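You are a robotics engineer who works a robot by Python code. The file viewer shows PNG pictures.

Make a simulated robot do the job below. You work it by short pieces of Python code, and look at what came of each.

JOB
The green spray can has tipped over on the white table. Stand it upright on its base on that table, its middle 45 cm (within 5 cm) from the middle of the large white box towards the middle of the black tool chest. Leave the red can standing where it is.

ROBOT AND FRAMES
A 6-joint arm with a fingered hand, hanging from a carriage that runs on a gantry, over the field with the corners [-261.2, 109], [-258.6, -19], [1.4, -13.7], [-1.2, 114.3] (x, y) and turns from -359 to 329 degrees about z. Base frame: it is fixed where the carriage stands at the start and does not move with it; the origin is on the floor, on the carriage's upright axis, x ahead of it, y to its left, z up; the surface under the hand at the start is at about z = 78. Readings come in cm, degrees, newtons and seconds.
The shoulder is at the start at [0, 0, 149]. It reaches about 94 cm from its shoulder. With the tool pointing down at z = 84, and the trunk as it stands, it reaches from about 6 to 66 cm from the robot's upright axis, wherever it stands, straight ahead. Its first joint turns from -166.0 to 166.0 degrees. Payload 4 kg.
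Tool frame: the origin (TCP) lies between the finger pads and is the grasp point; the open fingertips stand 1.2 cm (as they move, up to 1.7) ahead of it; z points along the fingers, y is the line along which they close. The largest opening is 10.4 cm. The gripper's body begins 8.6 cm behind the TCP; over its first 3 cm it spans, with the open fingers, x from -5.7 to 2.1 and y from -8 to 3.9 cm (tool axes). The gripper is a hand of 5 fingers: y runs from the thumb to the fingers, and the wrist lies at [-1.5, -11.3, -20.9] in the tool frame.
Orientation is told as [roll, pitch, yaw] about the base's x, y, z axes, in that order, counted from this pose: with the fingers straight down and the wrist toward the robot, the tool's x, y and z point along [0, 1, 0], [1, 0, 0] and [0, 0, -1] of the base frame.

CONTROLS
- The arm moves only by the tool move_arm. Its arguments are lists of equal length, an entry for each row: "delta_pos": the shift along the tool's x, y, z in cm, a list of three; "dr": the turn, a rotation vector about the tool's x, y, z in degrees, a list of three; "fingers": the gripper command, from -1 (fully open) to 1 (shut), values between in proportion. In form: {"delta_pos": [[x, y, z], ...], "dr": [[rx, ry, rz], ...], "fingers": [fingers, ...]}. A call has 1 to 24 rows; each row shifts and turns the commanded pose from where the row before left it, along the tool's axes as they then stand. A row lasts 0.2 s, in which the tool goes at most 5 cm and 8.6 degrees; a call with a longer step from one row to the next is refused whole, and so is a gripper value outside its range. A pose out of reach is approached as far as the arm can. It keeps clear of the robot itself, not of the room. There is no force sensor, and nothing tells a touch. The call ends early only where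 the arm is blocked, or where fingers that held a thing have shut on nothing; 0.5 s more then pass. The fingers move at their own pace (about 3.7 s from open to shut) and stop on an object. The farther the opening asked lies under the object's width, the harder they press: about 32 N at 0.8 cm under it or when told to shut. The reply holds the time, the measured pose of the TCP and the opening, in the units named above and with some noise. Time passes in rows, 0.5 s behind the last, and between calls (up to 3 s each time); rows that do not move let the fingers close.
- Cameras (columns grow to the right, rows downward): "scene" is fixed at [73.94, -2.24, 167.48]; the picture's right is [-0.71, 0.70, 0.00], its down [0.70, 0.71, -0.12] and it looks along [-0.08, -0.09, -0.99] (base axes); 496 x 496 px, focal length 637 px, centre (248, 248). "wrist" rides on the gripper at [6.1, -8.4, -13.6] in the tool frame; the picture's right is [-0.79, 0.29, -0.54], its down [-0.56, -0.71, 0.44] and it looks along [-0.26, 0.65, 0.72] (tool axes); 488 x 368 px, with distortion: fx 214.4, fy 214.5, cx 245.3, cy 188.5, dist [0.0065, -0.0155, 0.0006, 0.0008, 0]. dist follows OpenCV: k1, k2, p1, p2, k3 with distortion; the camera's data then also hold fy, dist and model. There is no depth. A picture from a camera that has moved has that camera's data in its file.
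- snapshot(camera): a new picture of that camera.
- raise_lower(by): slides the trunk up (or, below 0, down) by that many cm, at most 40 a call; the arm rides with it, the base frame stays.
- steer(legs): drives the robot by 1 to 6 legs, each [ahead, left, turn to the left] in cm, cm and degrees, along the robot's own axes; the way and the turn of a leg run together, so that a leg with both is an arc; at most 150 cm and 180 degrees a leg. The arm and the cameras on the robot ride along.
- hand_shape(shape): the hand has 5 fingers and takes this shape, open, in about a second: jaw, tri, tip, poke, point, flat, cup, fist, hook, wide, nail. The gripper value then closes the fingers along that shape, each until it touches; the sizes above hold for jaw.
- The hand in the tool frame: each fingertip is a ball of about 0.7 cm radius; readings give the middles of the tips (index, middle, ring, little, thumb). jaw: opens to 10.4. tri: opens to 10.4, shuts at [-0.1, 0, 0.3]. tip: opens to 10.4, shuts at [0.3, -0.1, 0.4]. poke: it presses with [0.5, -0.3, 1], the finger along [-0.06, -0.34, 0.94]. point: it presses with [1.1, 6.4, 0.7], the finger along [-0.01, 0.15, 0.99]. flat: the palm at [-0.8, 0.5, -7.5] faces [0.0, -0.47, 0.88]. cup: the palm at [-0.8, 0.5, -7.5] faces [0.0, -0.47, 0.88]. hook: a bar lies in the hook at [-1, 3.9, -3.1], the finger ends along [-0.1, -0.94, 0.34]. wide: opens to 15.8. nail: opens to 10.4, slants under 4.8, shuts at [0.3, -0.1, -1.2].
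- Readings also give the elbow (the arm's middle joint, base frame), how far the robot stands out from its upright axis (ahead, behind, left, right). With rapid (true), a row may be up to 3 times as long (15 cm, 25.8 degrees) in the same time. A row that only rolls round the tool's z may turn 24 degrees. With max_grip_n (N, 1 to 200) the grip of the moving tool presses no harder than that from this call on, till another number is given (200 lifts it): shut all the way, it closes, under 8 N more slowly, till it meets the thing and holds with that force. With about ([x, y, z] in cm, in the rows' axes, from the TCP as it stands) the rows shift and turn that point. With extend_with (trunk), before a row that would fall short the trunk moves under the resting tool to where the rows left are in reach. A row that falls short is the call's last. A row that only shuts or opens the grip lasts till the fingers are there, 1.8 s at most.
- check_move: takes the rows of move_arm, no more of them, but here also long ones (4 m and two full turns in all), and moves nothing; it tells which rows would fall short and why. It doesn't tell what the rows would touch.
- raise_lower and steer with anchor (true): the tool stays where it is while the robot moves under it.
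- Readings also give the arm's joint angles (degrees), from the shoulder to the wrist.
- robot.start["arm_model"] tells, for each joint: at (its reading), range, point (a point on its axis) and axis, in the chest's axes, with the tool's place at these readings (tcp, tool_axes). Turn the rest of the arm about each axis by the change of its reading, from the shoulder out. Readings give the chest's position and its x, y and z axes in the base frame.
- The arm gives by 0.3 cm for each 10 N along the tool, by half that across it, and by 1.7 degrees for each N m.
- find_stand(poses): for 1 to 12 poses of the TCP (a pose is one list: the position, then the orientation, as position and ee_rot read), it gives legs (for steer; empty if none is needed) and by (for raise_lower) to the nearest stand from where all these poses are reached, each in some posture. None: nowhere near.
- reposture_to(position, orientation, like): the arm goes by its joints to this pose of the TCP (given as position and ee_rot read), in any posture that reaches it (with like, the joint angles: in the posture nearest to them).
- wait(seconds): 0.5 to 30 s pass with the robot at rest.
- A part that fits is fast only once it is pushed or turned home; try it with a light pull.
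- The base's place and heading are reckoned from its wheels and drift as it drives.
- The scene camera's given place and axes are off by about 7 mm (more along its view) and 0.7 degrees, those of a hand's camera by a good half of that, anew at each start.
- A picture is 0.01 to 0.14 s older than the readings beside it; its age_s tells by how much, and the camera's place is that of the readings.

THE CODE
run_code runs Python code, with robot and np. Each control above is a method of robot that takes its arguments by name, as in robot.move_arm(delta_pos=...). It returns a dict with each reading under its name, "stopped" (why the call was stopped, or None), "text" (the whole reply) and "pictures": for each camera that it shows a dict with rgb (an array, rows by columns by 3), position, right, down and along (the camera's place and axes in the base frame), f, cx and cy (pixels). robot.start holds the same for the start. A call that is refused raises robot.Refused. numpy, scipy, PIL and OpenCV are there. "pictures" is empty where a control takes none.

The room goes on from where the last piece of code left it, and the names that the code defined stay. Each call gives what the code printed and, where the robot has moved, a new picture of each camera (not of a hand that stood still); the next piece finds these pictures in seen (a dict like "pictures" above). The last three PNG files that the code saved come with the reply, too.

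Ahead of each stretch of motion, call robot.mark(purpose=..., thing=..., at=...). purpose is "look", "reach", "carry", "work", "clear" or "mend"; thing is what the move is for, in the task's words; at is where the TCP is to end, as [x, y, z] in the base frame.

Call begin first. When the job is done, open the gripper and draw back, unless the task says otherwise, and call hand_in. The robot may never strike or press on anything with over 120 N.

Request:
begin()

```text
The code runs in /workdir/runs/start0.
time: 0.0
position: [47.32, 1.05, 102.68]
ee_rot: [-0.2, 0.0, -0.1]
finger_gap: 10.36
shape: jaw
fingertips: [[1.13, 5.81, 0.28], [-0.98, 5.91, 0.35], [-3.11, 5.84, 0.05], [-5.47, 5.54, -1.85], [0.03, -5.93, 0.18]]
joint angles: [3.6, 3.3, 0.0, 115.1, -13.7, -81.2, 10.6]
elbow: [5.62, -0.14, 111.75]
trunk travel left (down, up): [-44.0, 15.8]
robot x, y, heading: [-0.12, 0.1, -0.1]
stands out: [55.0, 9.4, 9.4, 9.4]
chest position: [-0.11, 0.03, 148.92]
chest axes: [[1.0, 0.0, 0.0], [0.0, 1.0, 0.0], [0.0, 0.0, 1.0]]
at 0 s; pictures: scene, wrist
```

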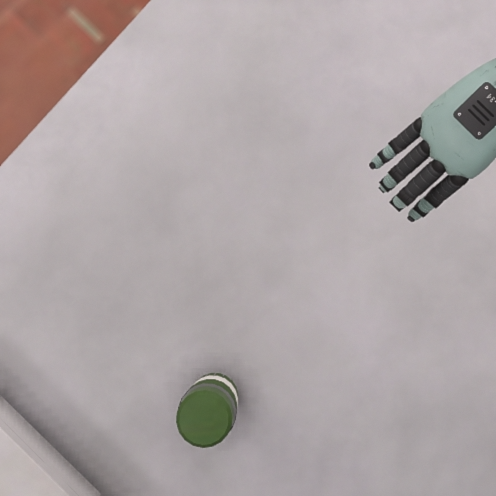

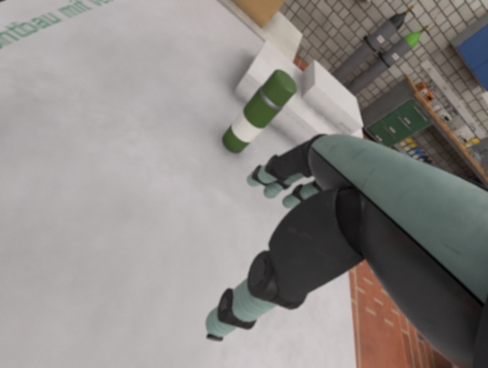

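```python
from PIL import Image
s=robot.start
for k,v in s.items():
    if k!='pictures': print(k, v)
for c,p in s['pictures'].items():
    print(c,{k:v for k,v in p.items() if k!='rgb'})
    im=Image.fromarray(p['rgb']); im=im.resize((im.width*3,im.height*3),Image.LANCZOS); im.save(f'{c}_big.png')
```

```text
stopped None
text time: 0.0
position: [47.32, 1.05, 102.68]
ee_rot: [-0.2, 0.0, -0.1]
finger_gap: 10.36
shape: jaw
fingertips: [[1.13, 5.81, 0.28], [-0.98, 5.91, 0.35], [-3.11, 5.84, 0.05], [-5.47, 5.54, -1.85], [0.03, -5.93, 0.18]]
joint angles: [3.6, 3.3, 0.0, 115.1, -13.7, -81.2, 10.6]
elbow: [5.62, -0.14, 111.75]
trunk travel left (down, up): [-44.0, 15.8]
robot x, y, heading: [-0.12, 0.1, -0.1]
stands out: [55.0, 9.4, 9.4, 9.4]
chest position: [-0.11, 0.03, 148.92]
chest axes: [[1.0, 0.0, 0.0], [0.0, 1.0, 0.0], [0.0, 0.0, 1.0]]
time 0.0
position [47.32, 1.05, 102.68]
ee_rot [-0.2, 0.0, -0.1]
finger_gap 10.36
shape jaw
fingertips [[1.13, 5.81, 0.28], [-0.98, 5.91, 0.35], [-3.11, 5.84, 0.05], [-5.47, 5.54, -1.85], [0.03, -5.93, 0.18]]
joint angles [3.6, 3.3, 0.0, 115.1, -13.7, -81.2, 10.6]
elbow [5.62, -0.14, 111.75]
trunk travel left (down, up) [-44.0, 15.8]
robot x, y, heading [-0.12, 0.1, -0.1]
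stands out [55.0, 9.4, 9.4, 9.4]
chest position [-0.11, 0.03, 148.92]
chest axes [[1.0, 0.0, 0.0], [0.0, 1.0, 0.0], [0.0, 0.0, 1.0]]
arm_model {'at': [3.59, 3.27, 0.0, 115.13, -13.67, -81.23, 10.64], 'range': [[-164.0, 164.0], [-66.0, 124.0], [0.0, 0.0], [2.0, 147.0], [-84.0, 84.0], [-115.0, 115.0], [-172.0, 172.0]], 'point': [[0.0, 0.0, 10.28], [0.0, 0.0, 0.0], [0.64, -0.04, -11.26], [5.88, -0.37, -37.31], [29.25, -1.84, -28.91], [36.03, -0.41, -25.3], [40.25, -0.42, -30.89]], 'axis': [[0.0, 0.0, -1.0], [-0.0627, -0.998, 0.0], [0.0, 0.0, 0.0], [-0.0627, -0.998, 0.0], [0.4748, -0.0298, -0.8796], [0.1466, -0.9828, 0.1124], [0.6015, -0.0017, -0.7988]], 'slides': [False, False, False, False, False, False, False], 'tcp': [47.38, 1.05, -46.23], 'tool_axes': [[0.0009, 1.0, -0.0014], [1.0, -0.0009, -0.0003], [-0.0004, -0.0014, -1.0]]}
scene {'position': array([ 73.94,  -2.24, 167.48]), 'right': array([-0.7118,  0.7024,  0.    ]), 'down': array([ 0.6973,  0.7066, -0.1206]), 'along': array([-0.0847, -0.0858, -0.9927]), 'f': 636.6, 'cx': 248.0, 'cy': 248.0, 'age_s': 0.028}
wrist {'position': array([ 39.05,   7.16, 116.08]), 'right': array([ 0.2882, -0.7886,  0.5432]), 'down': array([-0.7074, -0.5577, -0.4342]), 'along': array([ 0.6453, -0.2591, -0.7186]), 'f': 214.4, 'cx': 245.3, 'cy': 188.5, 'fy': 214.5, 'dist': array([ 0.0065, -0.0155,  0.0006,  0.0008,  0.    ]), 'model': 'radial', 'age_s': 0.039}
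at 0 s; pictures: scene_big.png, wrist_big.png
```

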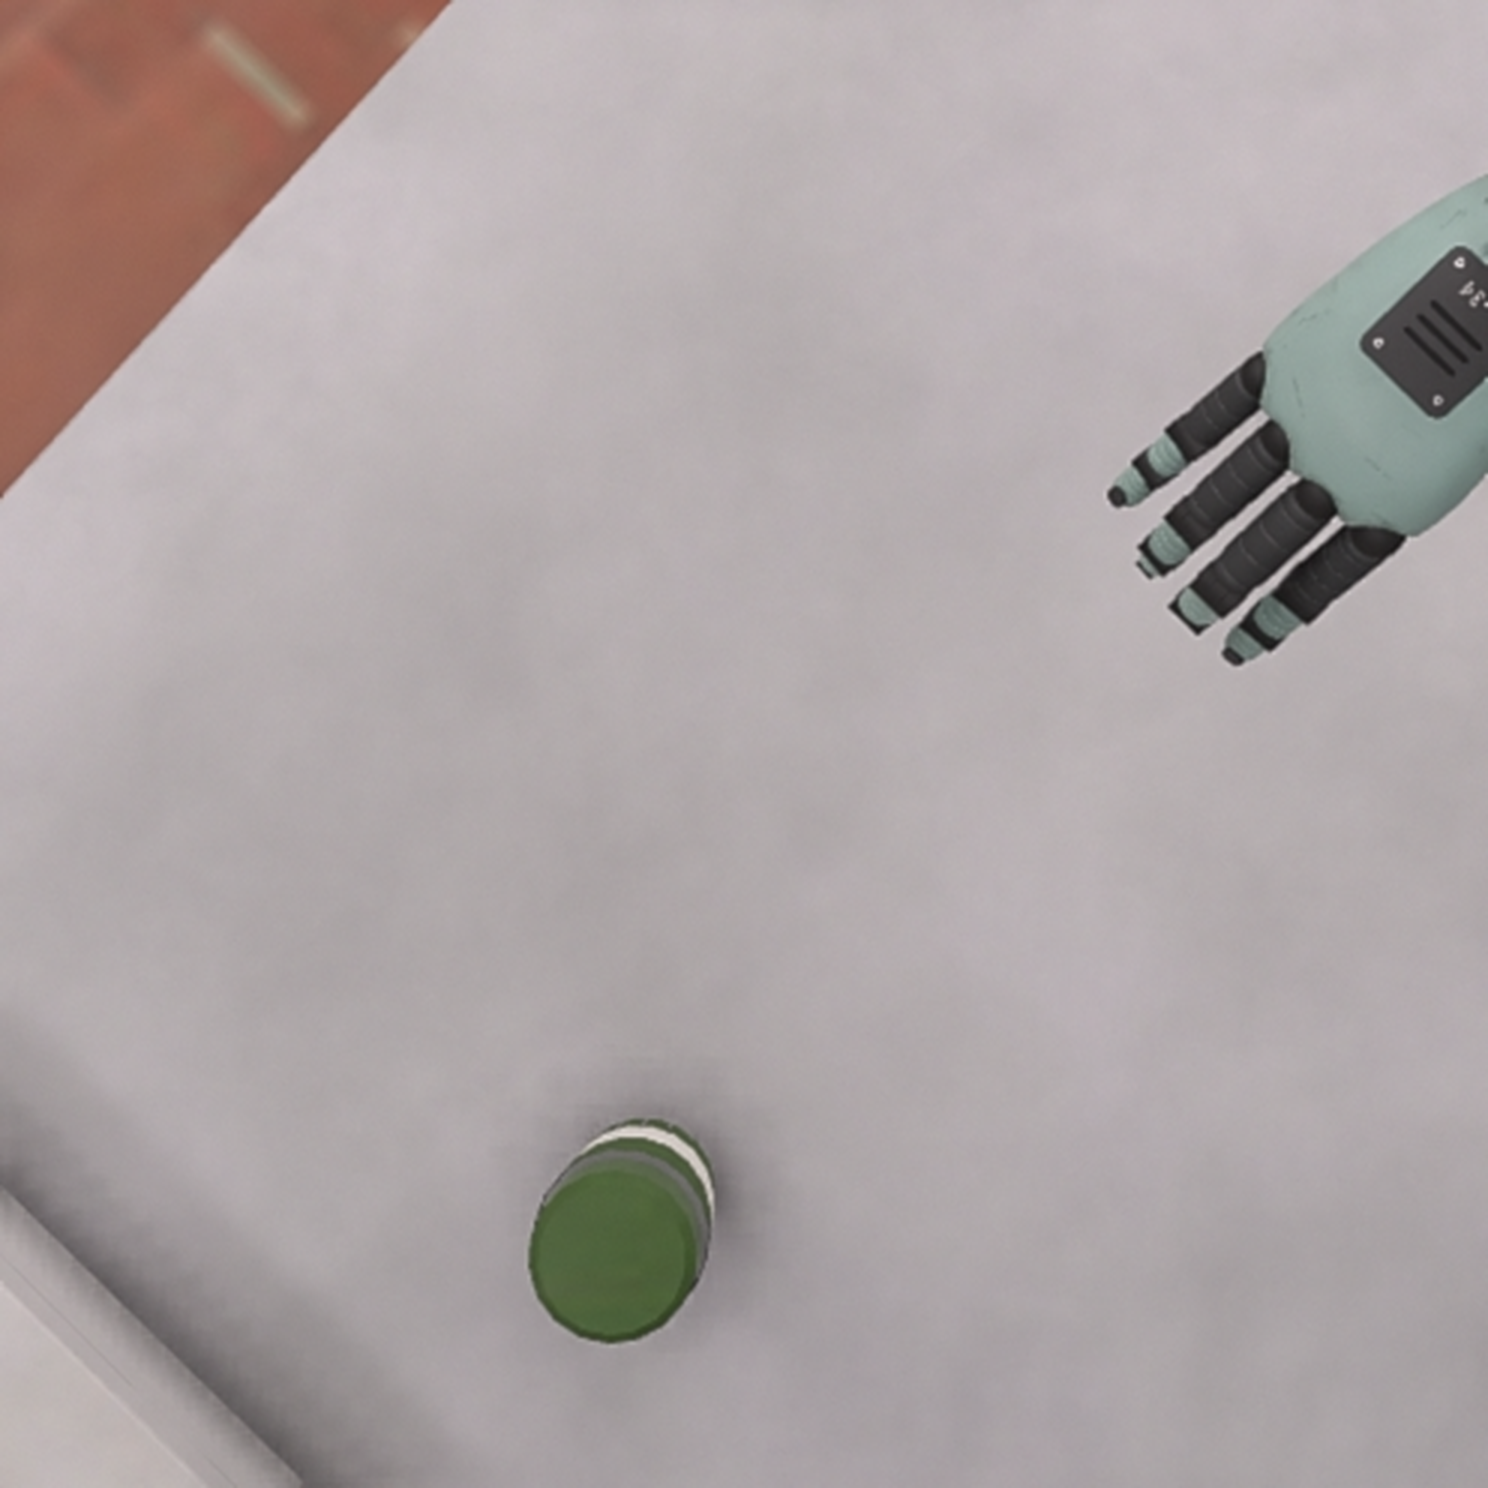

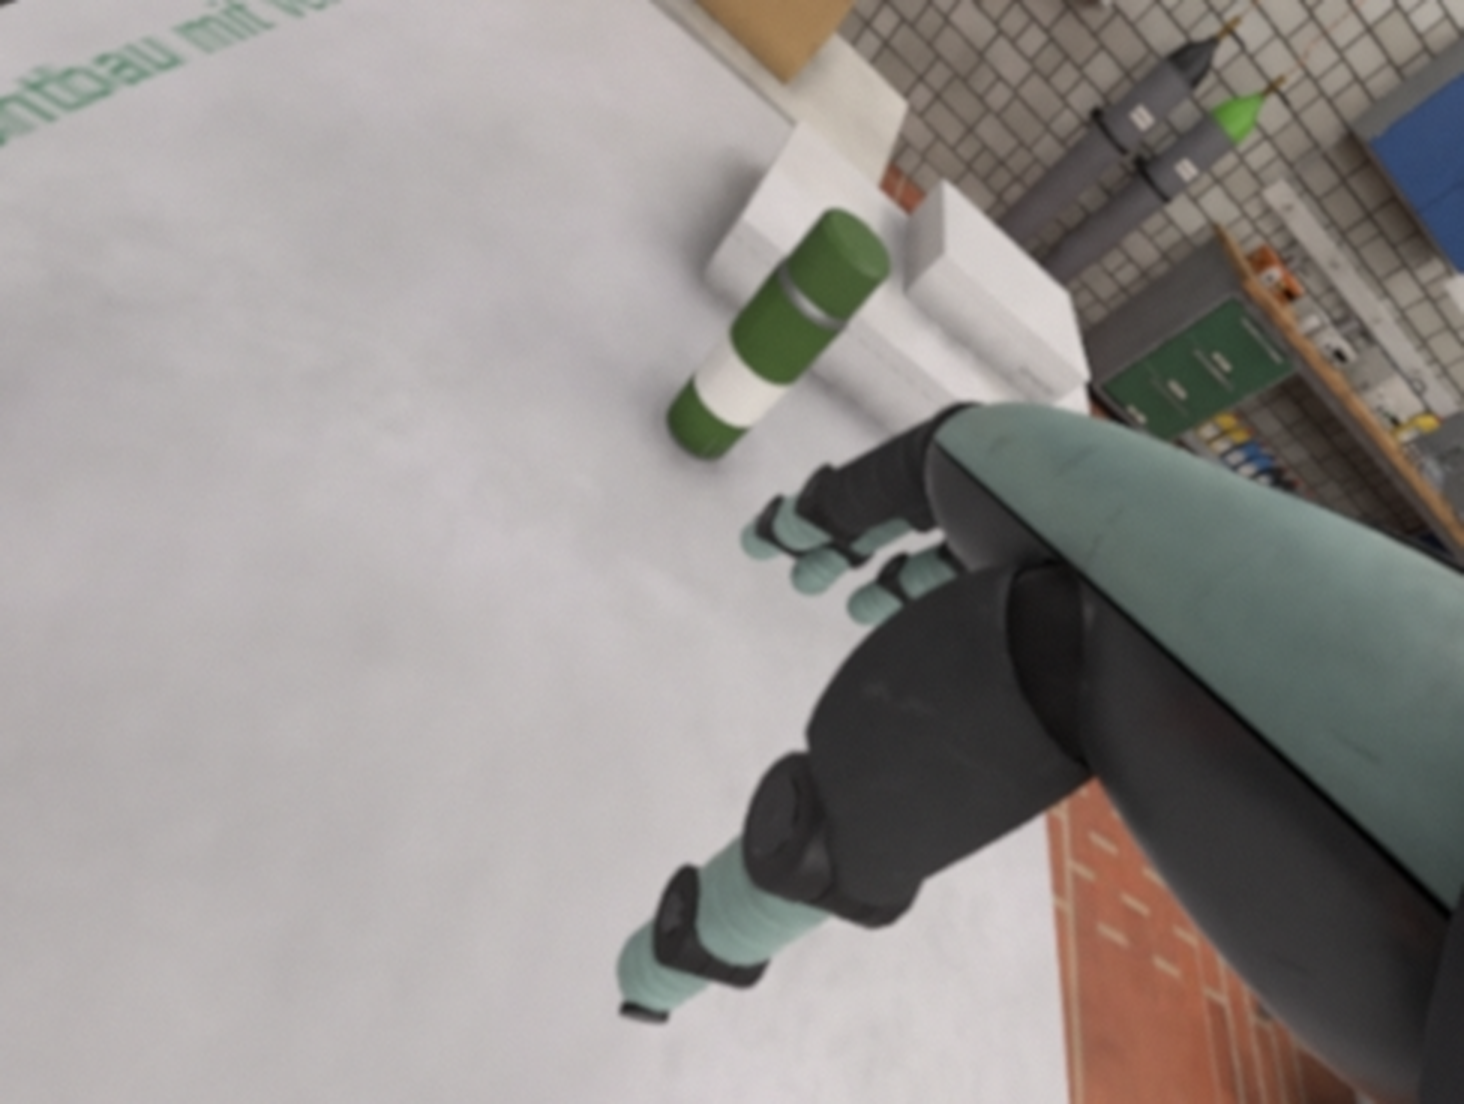

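```python
import cv2
from scipy.spatial.transform import Rotation as Rot
def camR(p): return np.array([p['right'],p['down'],p['along']],float)
def K(p): return np.array([[p['f'],0,p['cx']],[0,p.get('fy',p['f']),p['cy']],[0,0,1.]])
def ray(p,u,v):
    d=np.array(p.get('dist',np.zeros(5)),float)
    n=cv2.undistortPoints(np.array([[[u,v]]],float),K(p),d)[0,0]
    r=camR(p).T@np.array([n[0],n[1],1.]); return r/np.linalg.norm(r)
def hit(p,u,v,z=78):
    r=ray(p,u,v); o=np.array(p['position']); return o+r*(z-o[2])/r[2]
def proj(p,P):
    P=np.atleast_2d(np.array(P,float)); c=(P-p['position'])@camR(p).T
    d=np.array(p.get('dist',np.zeros(5)),float)
    x=c[:,0]/c[:,2]; y=c[:,1]/c[:,2]; r2=x*x+y*y
    k=1+d[0]*r2+d[1]*r2**2+d[4]*r2**3
    xd=x*k+2*d[2]*x*y+d[3]*(r2+2*x*x); yd=y*k+d[2]*(r2+2*y*y)+2*d[3]*x*y
    uv=np.stack([p['f']*xd+p['cx'],p.get('fy',p['f'])*yd+p['cy']],1)
    uv[(c[:,2]<=0)|(r2>3.2)]=-1e4
    return uv
def ortho(p,x0,x1,y0,y1,z=78,s=5,grid=20):
    xs=np.arange(x1,x0,-1/s); ys=np.arange(y1,y0,-1/s)
    X,Y=np.meshgrid(xs,ys,indexing='ij')
    uv=proj(p,np.stack([X.ravel(),Y.ravel(),np.full(X.size,z)],1)).reshape(*X.shape,2).astype(np.float32)
    im=cv2.remap(p['rgb'],uv[...,0],uv[...,1],cv2.INTER_CUBIC)
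    if grid:
        for x in range(int(np.ceil(x0/grid))*grid,int(x1),grid):
            r=int((x1-x)*s); cv2.line(im,(0,r),(im.shape[1],r),(0,120,255),1); cv2.putText(im,f'x{x}',(2,r-2),0,0.45,(255,255,0),1)
        for y in range(int(np.ceil(y0/grid))*grid,int(y1),grid):
            c=int((y1-y)*s); cv2.line(im,(c,0),(c,im.shape[0]),(0,120,255),1); cv2.putText(im,f'y{y}',(c+2,12),0,0.45,(255,255,0),1)
    return im
def tri(obs):
    A=np.zeros((3,3));b=np.zeros(3)
    for p,u,v in obs:
        r=ray(p,u,v);M=np.eye(3)-np.outer(r,r);A+=M;b+=M@p['position']
    X=np.linalg.solve(A,b)
    return X,[round(float(np.linalg.norm(np.cross(X-p['position'],ray(p,u,v)))),2) for p,u,v in obs]
S0=s['pictures']['scene'];W0=s['pictures']['wrist']
print('can top',tri([(S0,612/3,1255/3),(W0,858/3,243/3)]))
print('can base',hit(S0,643/3,1188/3),hit(W0,700/3,430/3))
print('box corner',hit(W0,706/3,274/3))
print('black corner',hit(W0,1,0))
print('edge',hit(S0,150,0),hit(S0,0,166),hit(W0,1045/3,815/3),hit(W0,1070/3,1100/3))
Image.fromarray(ortho(W0,-20,220,-100,140)).save('o_w.png')
Image.fromarray(ortho(S0,0,130,-70,50,s=6)).save('o_s.png')
```

```text
can top (array([84.04073724,  1.53143322, 99.08194016]), [0.12, 0.12])
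can base [84.02600311  1.38285045 78.        ] [84.12018288  1.50764447 78.        ]
box corner [105.3248804    9.27374505  78.        ]
black corner [76.64365012 56.01147716 78.        ]
edge [ 50.59158619 -46.63373921  78.        ] [ 83.35138103 -43.48817286  78.        ] [ 70.05588184 -44.72394716  78.        ] [ 48.82426332 -47.09701189  78.        ]
at 0 s; pictures: o_w.png, o_s.png
```

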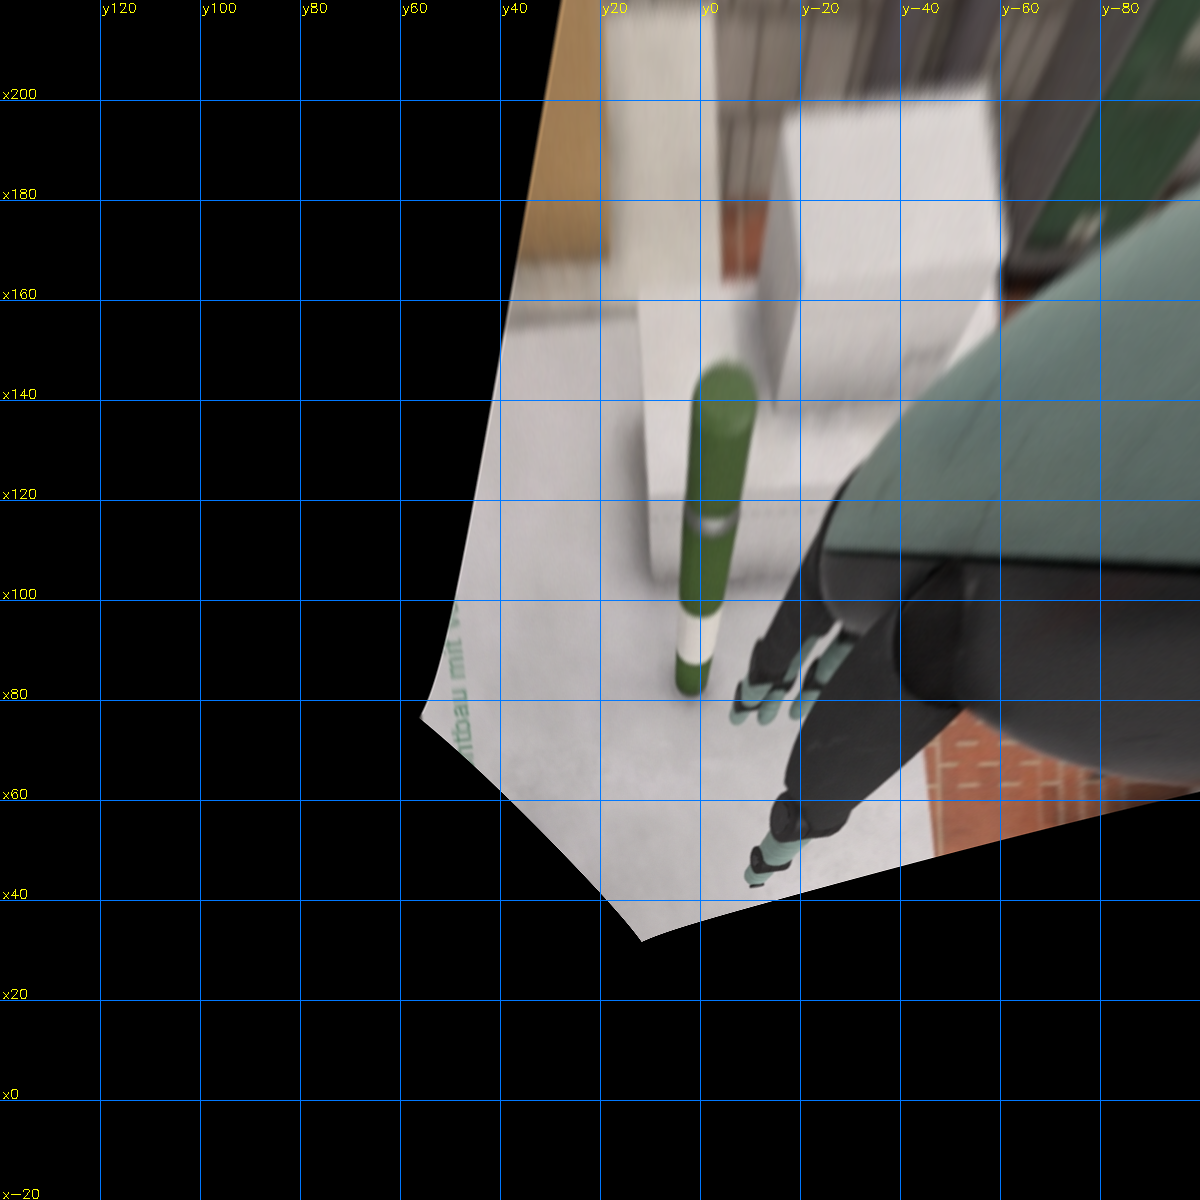

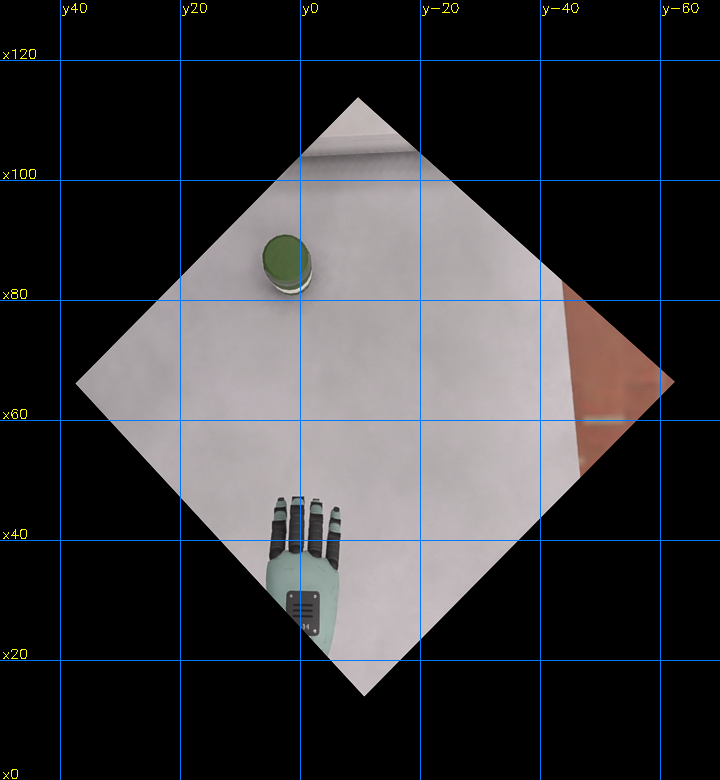

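```python
R0=np.array([[0,1,0],[1,0,0],[0,0,-1.]]).T
def Rof(rpy): return Rot.from_euler('xyz',rpy,degrees=True).as_matrix()@R0
def rpyof(R): return Rot.from_matrix(R@R0.T).as_euler('xyz',degrees=True)
def rows(P,R,wps,g0,step=4.5,ang=8.0):
    dp=[];dr=[];f=[];P=np.array(P,float);g=g0
    for w in wps:
        P1,R1,g1=np.array(w[0],float),w[1],w[2]
        st=w[3] if len(w)>3 else step
        rv=Rot.from_matrix(R.T@R1).as_rotvec()
        n=max(1,int(np.ceil(max(np.linalg.norm(P1-P)/st,np.degrees(np.linalg.norm(rv))/ang))))
        Pa,Ra=P.copy(),R.copy()
        for i in range(1,n+1):
            Pn=Pa+(P1-Pa)*i/n;Rn=Ra@Rot.from_rotvec(rv*i/n).as_matrix()
            dp.append((R.T@(Pn-P)).round(4).tolist());dr.append(np.degrees(Rot.from_matrix(R.T@Rn).as_rotvec()).round(4).tolist());f.append(float(g+(g1-g)*i/n))
            P,R=Pn,Rn
        g=g1
    return dict(delta_pos=dp,dr=dr,fingers=f)
def big(p,name,k=3):
    im=Image.fromarray(p['rgb']); im.resize((im.width*k,im.height*k),Image.LANCZOS).save(name)
r=robot.snapshot(camera='scene'); print(r['text']); big(r['pictures']['scene'],'s.png',1)
P=np.array(s['position']);R=Rof(s['ee_rot'])
for tgt,o in [([40,20,125],[0,0,60]),([35,25,128],[0,-10,70]),([30,30,130],[0,-10,80]),([45,15,130],[0,-10,50])]:
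    m=rows(P,R,[(tgt,Rof(o),-1)],-1); print(tgt,o,len(m['dr']),robot.check_move(**m)['text'])
```

```text
taken
[40, 20, 125] [0, 0, 60] 8 would fall short: row 1, 2, 3, 4, 5, 6, 7, 8 (row 1: the arm can't take that pose from this posture; short by 3.6 cm and 7.0 degrees; no clear posture reaches the last pose from here; it does with the tool turned by [-15.0, -26.0, 0.0] degrees about the base axes; with extend_with the robot looks for a place from which the rows are in reach)
fingertips at the last pose, as now bent (base frame): [[42.0, 25.5, 124.8], [43.9, 24.6, 124.7], [45.7, 23.5, 125.1], [47.6, 22.0, 126.9], [37.1, 14.8, 124.9]]
[35, 25, 128] [0, -10, 70] 9 would fall short: row 1, 2, 3, 4, 5, 6, 7, 8, 9 (row 1: the arm can't take that pose from this posture; short by 3.9 cm and 7.0 degrees; no clear posture reaches the last pose from here; with extend_with the robot looks for a place from which the rows are in reach)
fingertips at the last pose, as now bent (base frame): [[36.0, 30.7, 128.8], [38.0, 30.1, 128.7], [39.9, 29.3, 129.1], [42.0, 27.9, 130.8], [33.1, 19.5, 126.9]]
[30, 30, 130] [0, -10, 80] 11 would fall short: row 1, 2, 3, 4, 5, 6, 7, 8, 9, 10, 11 (row 1: the arm can't take that pose from this posture; short by 3.7 cm and 7.0 degrees; no clear posture reaches the last pose from here; with extend_with the robot looks for a place from which the rows are in reach)
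fingertips at the last pose, as now bent (base frame): [[30.0, 35.8, 130.8], [32.0, 35.5, 130.7], [34.1, 35.1, 131.1], [36.3, 34.0, 132.8], [29.0, 24.2, 128.9]]
[45, 15, 130] [0, -10, 50] 7 would fall short: row 1, 2, 3, 4, 5, 6, 7 (row 1: the arm can't take that pose from this posture; short by 4.2 cm and 7.0 degrees; no clear posture reaches the last pose from here; it does with the tool turned by [-19.0, -23.0, -5.0] degrees about the base axes; with extend_with the robot looks for a place from which the rows are in reach)
fingertips at the last pose, as now bent (base frame): [[47.9, 20.1, 130.8], [49.6, 18.8, 130.7], [51.2, 17.4, 131.1], [52.5, 15.3, 132.8], [41.3, 10.5, 128.8]]
at 0 s; pictures: scene, wrist, s.png
```

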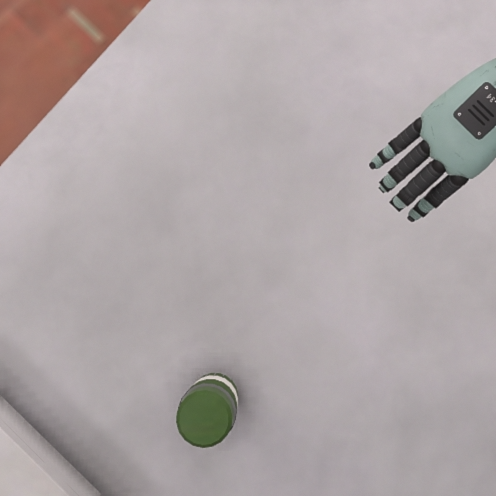

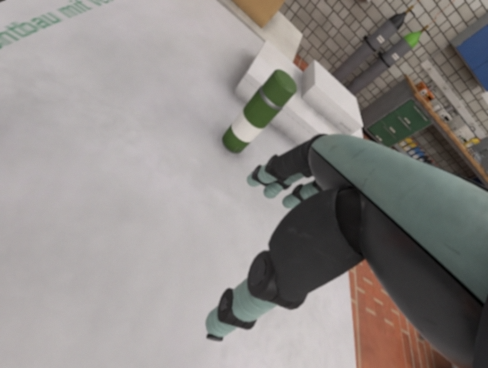

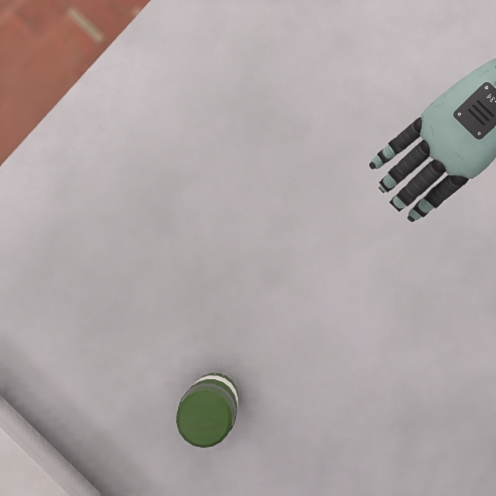

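```python
from scipy.optimize import least_squares
am=s['arm_model'];q0=np.array(am['at']);rng=np.array(am['range']);pts=np.array(am['point']);axs=np.array(am['axis'])
tcp0=np.array(am['tcp']);Rt0=np.array(am['tool_axes']).T
u_,_,vt_=np.linalg.svd(Rt0);Rt0=u_@vt_
idx=[0,1,3,4,5,6]
def fk(q,full=False):
    R=np.eye(3);t=np.zeros(3);J=[]
    for i in idx:
        J.append(R@pts[i]+t)
        Ri=Rot.from_rotvec(axs[i]/np.linalg.norm(axs[i])*np.radians(q[i]-q0[i])).as_matrix()
        t=t+R@(pts[i]-Ri@pts[i]);R=R@Ri
    if full: return R@tcp0+t,R@Rt0,np.array(J)
    return R@tcp0+t,R@Rt0
def ik(P,R,qi,chest,hd=0):
    Rc=Rot.from_euler('z',hd,degrees=True).as_matrix()
    Pl=Rc.T@(np.array(P)-chest);Rl=Rc.T@R
    def f(x):
        q=np.zeros(7);q[idx]=x;p,r=fk(q)
        return np.r_[p-Pl,20*Rot.from_matrix(Rl.T@r).as_rotvec()]
    x0=np.clip(np.array(qi,float)[idx],rng[idx,0]+.01,rng[idx,1]-.01)
    o=least_squares(f,x0,bounds=(rng[idx,0],rng[idx,1]))
    q=np.zeros(7);q[idx]=o.x
    return q,np.linalg.norm(o.fun)
def sig(q):
    p,r=fk(q);J=[]
    for i in idx:
        q2=np.array(q,float);q2[i]+=0.01;p2,r2=fk(q2)
        J.append(np.r_[(p2-p)/30,Rot.from_matrix(r2@r.T).as_rotvec()]/np.radians(.01))
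    J=np.array(J);return np.linalg.svd(J)[1][-1]*np.sign(np.linalg.det(J))
np.set_printoptions(precision=2,suppress=True,linewidth=160)
chest=np.array(s['chest position'])
print(fk(np.zeros(7),True))
print('sig',sig(q0))
Wrel=R.T@camR(W0).T; Wpos=R.T@(W0['position']-P); print(Wrel.T,Wpos)
for q in [[3.6,20,0,115,-13.7,-81,10.6],[40,30,0,100,-13.7,-70,10.6],[50,40,0,90,-13.7,-70,10.6],[50,50,0,70,-13.7,-70,10.6],[3.6,3.3,0,115,-13.7,-60,10.6]]:
    p,r=fk(q);print(q,p+chest,rpyof(r),sig(q),'cam',p+chest+r@Wpos,r@Wrel[:,2])
```

```text
(array([ -3.52,   1.5 , -93.54]), array([[ 0. ,  0.8, -0.6],
       [ 1. , -0. ,  0. ],
       [ 0. , -0.6, -0.8]]), array([[  0.  ,   0.  ,  10.28],
       [  0.  ,   0.  ,   0.  ],
       [  3.75,  -0.  , -37.59],
       [  0.01,  -0.  , -62.18],
       [  0.01,   0.  , -69.99],
       [  0.01,   0.  , -77.  ]]))
sig -0.011714626627092061
[[-0.79  0.29 -0.54]
 [-0.56 -0.71  0.44]
 [-0.26  0.65  0.72]] [  6.05  -8.28 -13.42]
[3.6, 20, 0, 115, -13.7, -81, 10.6] [ 58.63   0.38 118.21] [ -1.17 -16.77   0.18] -0.003480939536588717 cam [ 46.84   6.66 128.55] [ 0.83 -0.27 -0.5 ]
[40, 30, 0, 100, -13.7, -70, 10.6] [ 54.81 -39.39 121.12] [  0.4  -22.59 -34.98] -0.10532424274839164 cam [ 47.73 -27.16 130.37] [ 0.57 -0.71 -0.42]
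[50, 40, 0, 90, -13.7, -70, 10.6] [ 50.34 -52.15 125.41] [  0.4  -22.59 -44.98] -0.11656257487716669 cam [ 45.49 -38.88 134.66] [ 0.44 -0.79 -0.42]
[50, 50, 0, 70, -13.7, -70, 10.6] [ 52.9  -55.2  122.58] [  1.29 -12.63 -45.26] -0.1451025710355105 cam [ 49.2  -43.31 134.  ] [ 0.39 -0.73 -0.57]
[3.6, 3.3, 0, 115, -13.7, -60, 10.6] [ 53.88   2.69 108.13] [  2.7  -20.79   1.9 ] -0.147641426615591 cam [ 41.11   7.68 117.99] [ 0.87 -0.19 -0.45]
at 0 s; pictures: none, as the robot has not moved
```

```python
def avg(cam,n=8):
    L=[robot.snapshot(camera=cam)['pictures'][cam] for _ in range(n)]
    p=dict(L[0]);p['rgb']=np.mean([l['rgb'].astype(float) for l in L],0).round().astype(np.uint8)
    for k in ['position','right','down','along']: p[k]=np.mean([l[k] for l in L],0)
    return p
def crop(p,u0,v0,u1,v1,k,name,lo=None,hi=None,pts=None,tick=10):
    im=p['rgb'][v0:v1,u0:u1].astype(float)
    if lo is not None: im=np.clip((im-lo)/(hi-lo),0,1)*255
    im=cv2.resize(im.astype(np.uint8),None,fx=k,fy=k,interpolation=cv2.INTER_CUBIC)
    for u in range(-(-u0//tick)*tick,u1,tick):
        c=int((u-u0+.5)*k);cv2.line(im,(c,0),(c,8),(255,255,0),1);cv2.putText(im,str(u),(c-12,22),0,0.45,(255,0,255),1)
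    for v in range(-(-v0//tick)*tick,v1,tick):
        c=int((v-v0+.5)*k);cv2.line(im,(0,c),(8,c),(255,255,0),1);cv2.putText(im,str(v),(10,c+4),0,0.45,(255,0,255),1)
    if pts is not None:
        for a,b in pts:
            cv2.line(im,(int((a[0]-u0+.5)*k),int((a[1]-v0+.5)*k)),(int((b[0]-u0+.5)*k),int((b[1]-v0+.5)*k)),(255,0,0),1,cv2.LINE_AA)
    Image.fromarray(im).save(name)
WA=avg('wrist');SA=avg('scene')
print(WA['position'],WA['along'])
crop(WA,215,20,385,165,8,'c1.png',100,235)
crop(WA,0,0,60,50,12,'c2.png')
```

```text
[ 39.05   7.16 116.08] [ 0.65 -0.26 -0.72]
at 0 s; pictures: c1.png, c2.png
```

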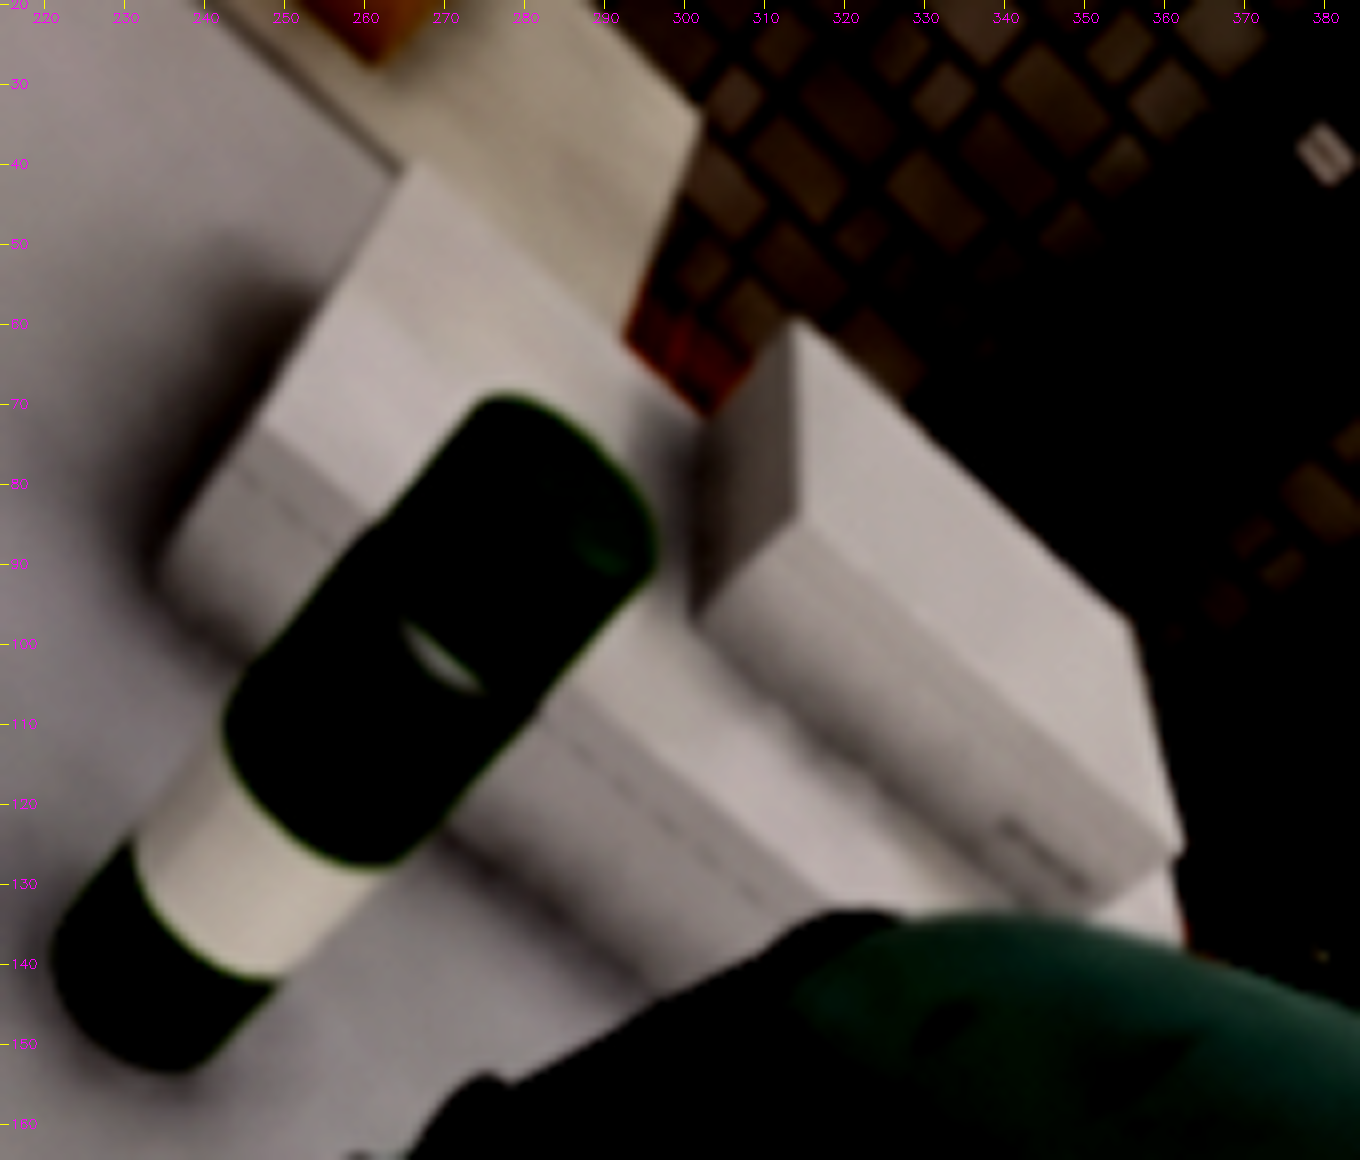

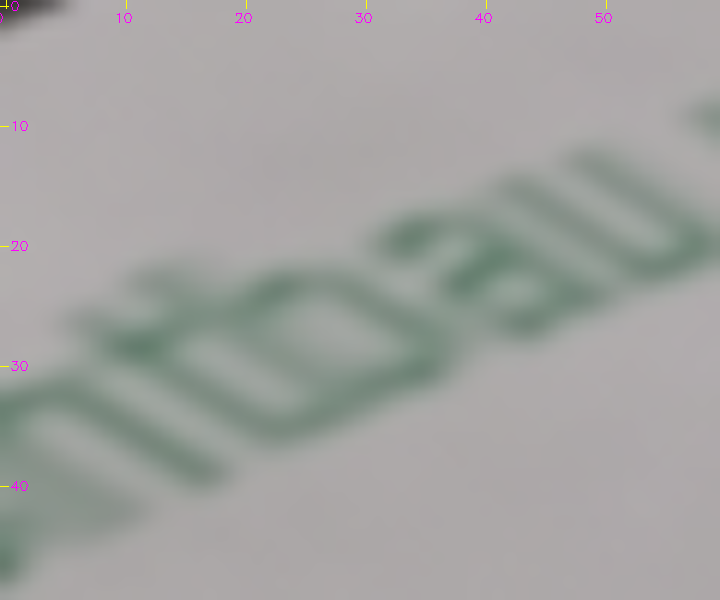

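```python
print(hit(WA,235,91))
for z in [84.5,85,85.5]:
    print(z,[hit(WA,u,v,z) for u,v in [(247.5,73),(266.5,39.5),(302,71),(361,128),(362.5,137),(318,132)]])
    print('   scene',hit(SA,0,1277/3,z),hit(SA,205/3,1487/3,z),'bottom',hit(SA,0,1185/3),hit(SA,303/3,1482/3))
# hand mask in wrist picture
mask=np.zeros((368,488),np.uint8)
poly=np.array([(735,535),(780,490),(830,460),(950,400),(1040,402),(1200,455),(1464,570),(1464,1104),(1400,1104),(1260,1020),(1095,785),(925,885),(885,930),(830,925),(755,990),(670,1025),(615,1020),(615,960),(680,865),(740,830),(755,775),(805,745),(830,660),(860,625),(790,590)])/3
cv2.fillPoly(mask,[poly.astype(np.int32)],1)
def camat(q,chest,hd=0):
    Rc=Rot.from_euler('z',hd,degrees=True).as_matrix()
    p,r=fk(q);p=Rc@p+chest;r=Rc@r;c=dict(W0);c['position']=p+r@Wpos;M=(r@Wrel).T
    c['right'],c['down'],c['along']=M;c['rgb']=np.dstack([(1-mask)*200+30]*3).astype(np.uint8);return c,p,r
ims=[]
for q in [[-15,45,0,80,-40,-60,10],[-35,50,0,80,-55,-55,10],[-45,55,0,80,-65,-50,10],[-70,55,0,80,-60,-50,10],[-45,55,0,80,-65,-50,-30],[-45,55,0,80,-65,-50,50]]:
    c,p,r=camat(q,chest);print(q,p,rpyof(r),sig(q),c['position'],c['along'])
    ims.append(ortho(c,-250,170,-70,200,s=1.5,grid=50))
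Image.fromarray(np.vstack([np.hstack(ims[:3]),np.hstack(ims[3:])])).save('cov.png')
```

```text
[105.35   9.42  78.  ]
84.5 [array([106.87,   9.36,  84.5 ]), array([140.51,  11.61,  84.5 ]), array([142.92,  -7.99,  84.5 ]), array([143.15, -47.67,  84.5 ]), array([135.67, -48.05,  84.5 ]), array([108.86, -21.34,  84.5 ])]
   scene [105.24 -15.36  84.5 ] [104.87  -2.97  84.5 ] bottom [104.94 -19.45  78.  ] [104.    -0.08  78.  ]
85 [array([105.8 ,   9.33,  85.  ]), array([138.9 ,  11.54,  85.  ]), array([141.28,  -7.75,  85.  ]), array([141.5, -46.8,  85. ]), array([134.14, -47.17,  85.  ]), array([107.75, -20.89,  85.  ])]
   scene [105.06 -15.28  85.  ] [104.68  -2.96  85.  ] bottom [104.94 -19.45  78.  ] [104.    -0.08  78.  ]
85.5 [array([104.72,   9.29,  85.5 ]), array([137.29,  11.47,  85.5 ]), array([139.64,  -7.51,  85.5 ]), array([139.86, -45.94,  85.5 ]), array([132.61, -46.3 ,  85.5 ]), array([106.65, -20.44,  85.5 ])]
   scene [104.87 -15.2   85.5 ] [104.49  -2.96  85.5 ] bottom [104.94 -19.45  78.  ] [104.    -0.08  78.  ]
[-15, 45, 0, 80, -40, -60, 10] [ 67.76  31.05 124.63] [-14.13 -22.2   49.54] -0.2389955782896968 [ 53.    27.83 132.18] [ 0.87  0.36 -0.34]
[-35, 50, 0, 80, -55, -55, 10] [ 50.17  55.38 130.18] [-25.25 -23.94  88.11] -0.29938519064472763 [ 38.6   44.31 135.55] [ 0.56  0.79 -0.23]
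[-45, 55, 0, 80, -65, -50, 10] [ 37.04  64.68 135.75] [-34.31 -24.58 112.16] -0.3521727842317397 [ 29.45  50.01 139.28] [ 0.28  0.95 -0.14]
[-70, 55, 0, 80, -60, -50, 10] [  7.26  75.2  136.93] [-32.64 -27.79 132.89] -0.34472700977863135 [  5.76  58.69 140.18] [-0.1   0.99 -0.11]
[-45, 55, 0, 80, -65, -50, -30] [ 39.34  64.88 136.98] [-63.74  -0.36 133.3 ] -0.3379069016220261 [ 34.31  48.76 137.44] [ 0.11  0.99 -0.09]
[-45, 55, 0, 80, -65, -50, 50] [ 34.48  65.13 136.17] [  7.57 -32.18  76.99] -0.3589960329397054 [ 27.1   51.93 143.69] [ 0.37  0.88 -0.29]
at 0 s; pictures: cov.png
```

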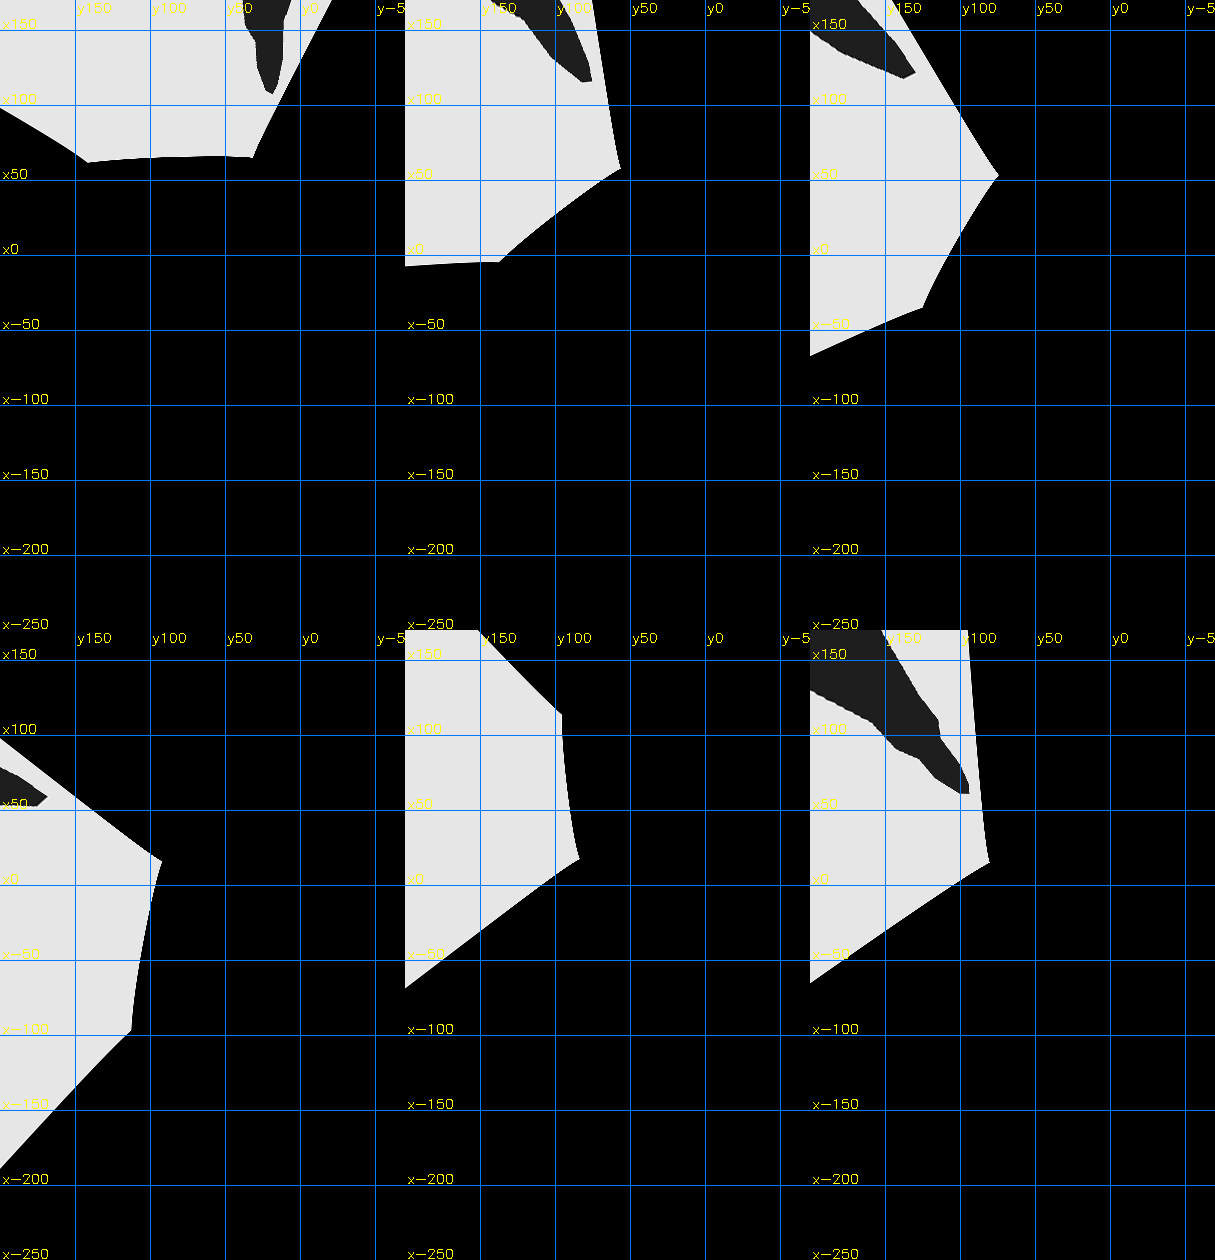

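```python
def jrows(qs,P,R,chest,hd=0,g=-1,n=None):
    # joint-space spline -> rows
    from scipy.interpolate import make_interp_spline
    qs=np.array(qs,float);sp=make_interp_spline(np.linspace(0,1,len(qs)),qs,k=min(2,len(qs)-1))
    for n in range(3,25):
        w=[camat(sp(t),chest,hd)[1:]+(g,) for t in np.linspace(0,1,n+1)[1:]]
        m=rows(P,R,w,g)
        if len(m['dr'])==n: break
    return m,w
ims=[]
for q in [[-30,60,0,50,-30,-70,-10],[-35,65,0,50,-30,-75,-20],[-35,60,0,55,-35,-70,-10]]:
    c,p,r=camat(q,chest);print(q,p,rpyof(r),sig(q),c['position'],c['along'])
    ims.append(ortho(c,-150,170,-70,200,s=1.5,grid=50))
    m,w=jrows([q0,[-8,33,0,84,-22,-68,0],q],P,R,chest)
    print(len(w),robot.check_move(**m)['text'])
print(np.array([x[0] for x in w]))
Image.fromarray(np.hstack(ims)).save('cov.png')
```

```text
[-30, 60, 0, 50, -30, -70, -10] [ 62.66  44.26 119.79] [-15.82   1.28  66.35] -0.19473291112892663 [ 50.76  40.72 131.24] [ 0.66  0.4  -0.64]
16 every row is in reach
fingertips at the last pose, as now bent (base frame): [[64.1, 49.9, 119.2], [66.0, 49.2, 119.7], [67.8, 48.5, 120.6], [69.3, 47.4, 123.0], [60.4, 38.8, 119.9]]
[-35, 65, 0, 50, -30, -75, -20] [ 60.33  48.79 125.62] [-23.66   4.94  77.8 ] -0.14376526133867765 [ 48.09  43.87 136.16] [ 0.64  0.47 -0.61]
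21 every row is in reach
fingertips at the last pose, as now bent (base frame): [[60.7, 54.5, 124.6], [62.7, 54.3, 125.3], [64.4, 54.0, 126.5], [65.8, 53.5, 129.1], [59.2, 43.0, 126.1]]
[-35, 60, 0, 55, -35, -70, -10] [ 58.43  50.53 123.24] [-20.44  -1.42  75.98] -0.19414790921724437 [ 46.31  44.76 133.49] [ 0.64  0.52 -0.57]
21 every row is in reach
fingertips at the last pose, as now bent (base frame): [[58.9, 56.3, 122.9], [60.9, 55.9, 123.5], [62.7, 55.5, 124.6], [64.1, 54.6, 127.1], [57.1, 44.7, 123.0]]
[[ 49.77   1.51 103.32]
 [ 52.17   2.12 104.02]
 [ 54.45   2.92 104.79]
 [ 56.61   3.93 105.62]
 [ 58.62   5.15 106.51]
 [ 60.49   6.59 107.44]
 [ 62.19   8.25 108.41]
 [ 63.72  10.15 109.41]
 [ 65.04  12.27 110.43]
 [ 66.15  14.61 111.48]
 [ 67.03  17.17 112.55]
 [ 67.64  19.94 113.62]
 [ 67.98  22.9  114.71]
 [ 68.02  26.04 115.79]
 [ 67.74  29.32 116.87]
 [ 67.12  32.74 117.96]
 [ 66.15  36.25 119.03]
 [ 64.8   39.82 120.1 ]
 [ 63.07  43.42 121.15]
 [ 60.95  47.01 122.2 ]
 [ 58.43  50.53 123.24]]
at 0 s; pictures: scene, wrist, cov.png
```

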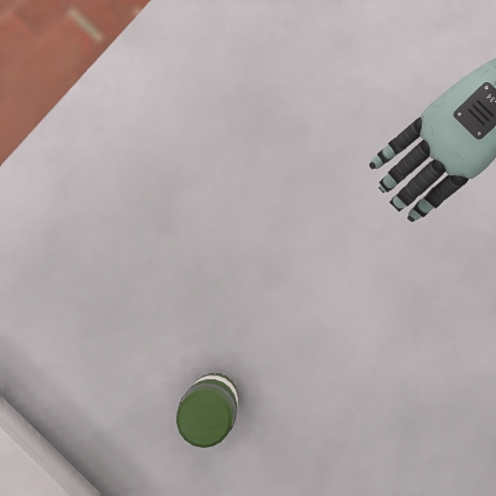

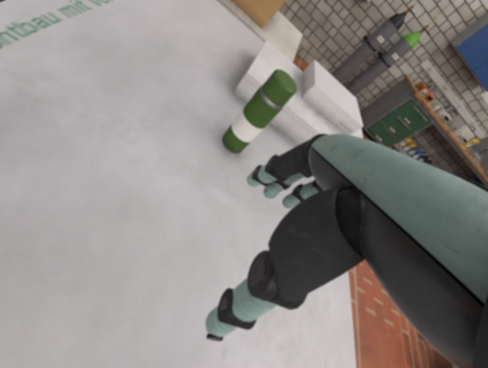

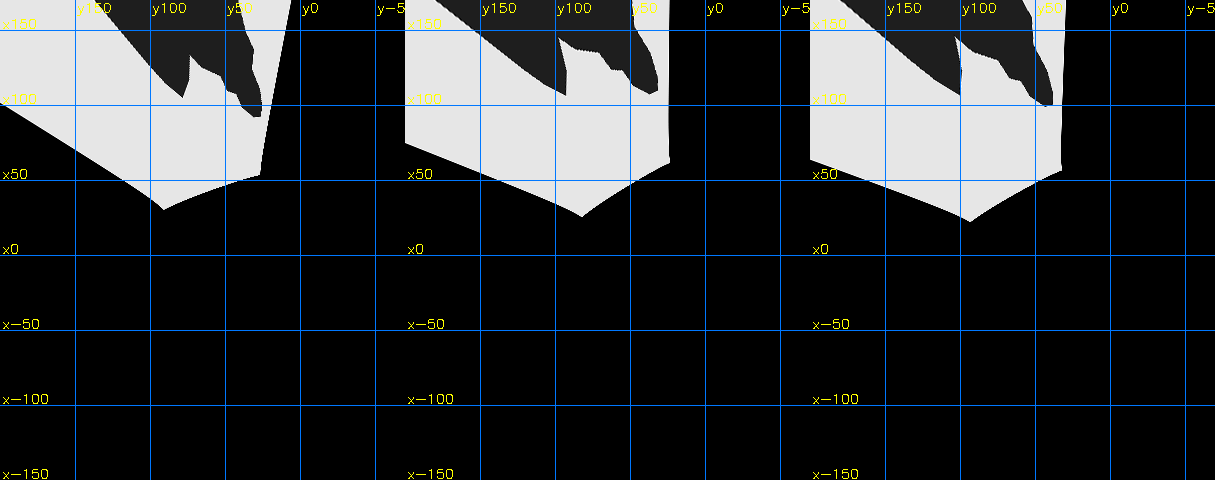

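```python
ims=[]
for q in [[-5,58,0,55,-70,-70,0],[-8,62,0,50,-72,-65,0],[-8,62,0,50,-72,-65,20]]:
    c,p,r=camat(q,chest);print(q,p,rpyof(r),sig(q),c['position'],c['along'])
    ims.append(ortho(c,-150,170,-70,200,s=1.5,grid=50))
    m,w=jrows([q0,q],P,R,chest)
    print(len(w),robot.check_move(**m)['text'])
print(np.array([x[0] for x in w]))
Image.fromarray(np.hstack(ims)).save('cov.png')
```

```text
[-5, 58, 0, 55, -70, -70, 0] [ 68.29  18.37 118.  ] [-21.78   8.12  70.19] -0.24040326183949096 [ 56.03  15.6  129.28] [ 0.66  0.35 -0.66]
10 every row is in reach
fingertips at the last pose, as now bent (base frame): [[69.4, 24.0, 116.6], [71.3, 23.5, 117.2], [73.1, 23.0, 118.4], [74.5, 22.4, 121.0], [66.4, 12.8, 118.7]]
[-8, 62, 0, 50, -72, -65, 0] [ 67.77  24.02 120.31] [-20.95   4.56  76.94] -0.2463653061564631 [ 55.91  19.15 131.31] [ 0.62  0.47 -0.63]
11 every row is in reach
fingertips at the last pose, as now bent (base frame): [[68.2, 29.8, 119.3], [70.2, 29.5, 119.9], [72.0, 29.2, 121.0], [73.5, 28.6, 123.6], [66.6, 18.2, 120.7]]
[-8, 62, 0, 50, -72, -65, 20] [ 66.73  24.86 120.27] [-9.5   0.35 61.55] -0.24430753060927987 [ 55.63  21.54 132.56] [ 0.63  0.39 -0.67]
10 every row is in reach
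fingertips at the last pose, as now bent (base frame): [[68.6, 30.4, 119.9], [70.5, 29.5, 120.1], [72.3, 28.6, 120.9], [73.9, 27.2, 123.0], [64.0, 19.6, 120.2]]
[[ 51.13   2.9  103.15]
 [ 54.7    4.96 103.94]
 [ 57.91   7.23 105.06]
 [ 60.72   9.67 106.48]
 [ 63.06  12.22 108.19]
 [ 64.91  14.84 110.16]
 [ 66.21  17.47 112.38]
 [ 66.96  20.06 114.83]
 [ 67.14  22.54 117.47]
 [ 66.73  24.86 120.27]]
at 0 s; pictures: scene, wrist, cov.png
```

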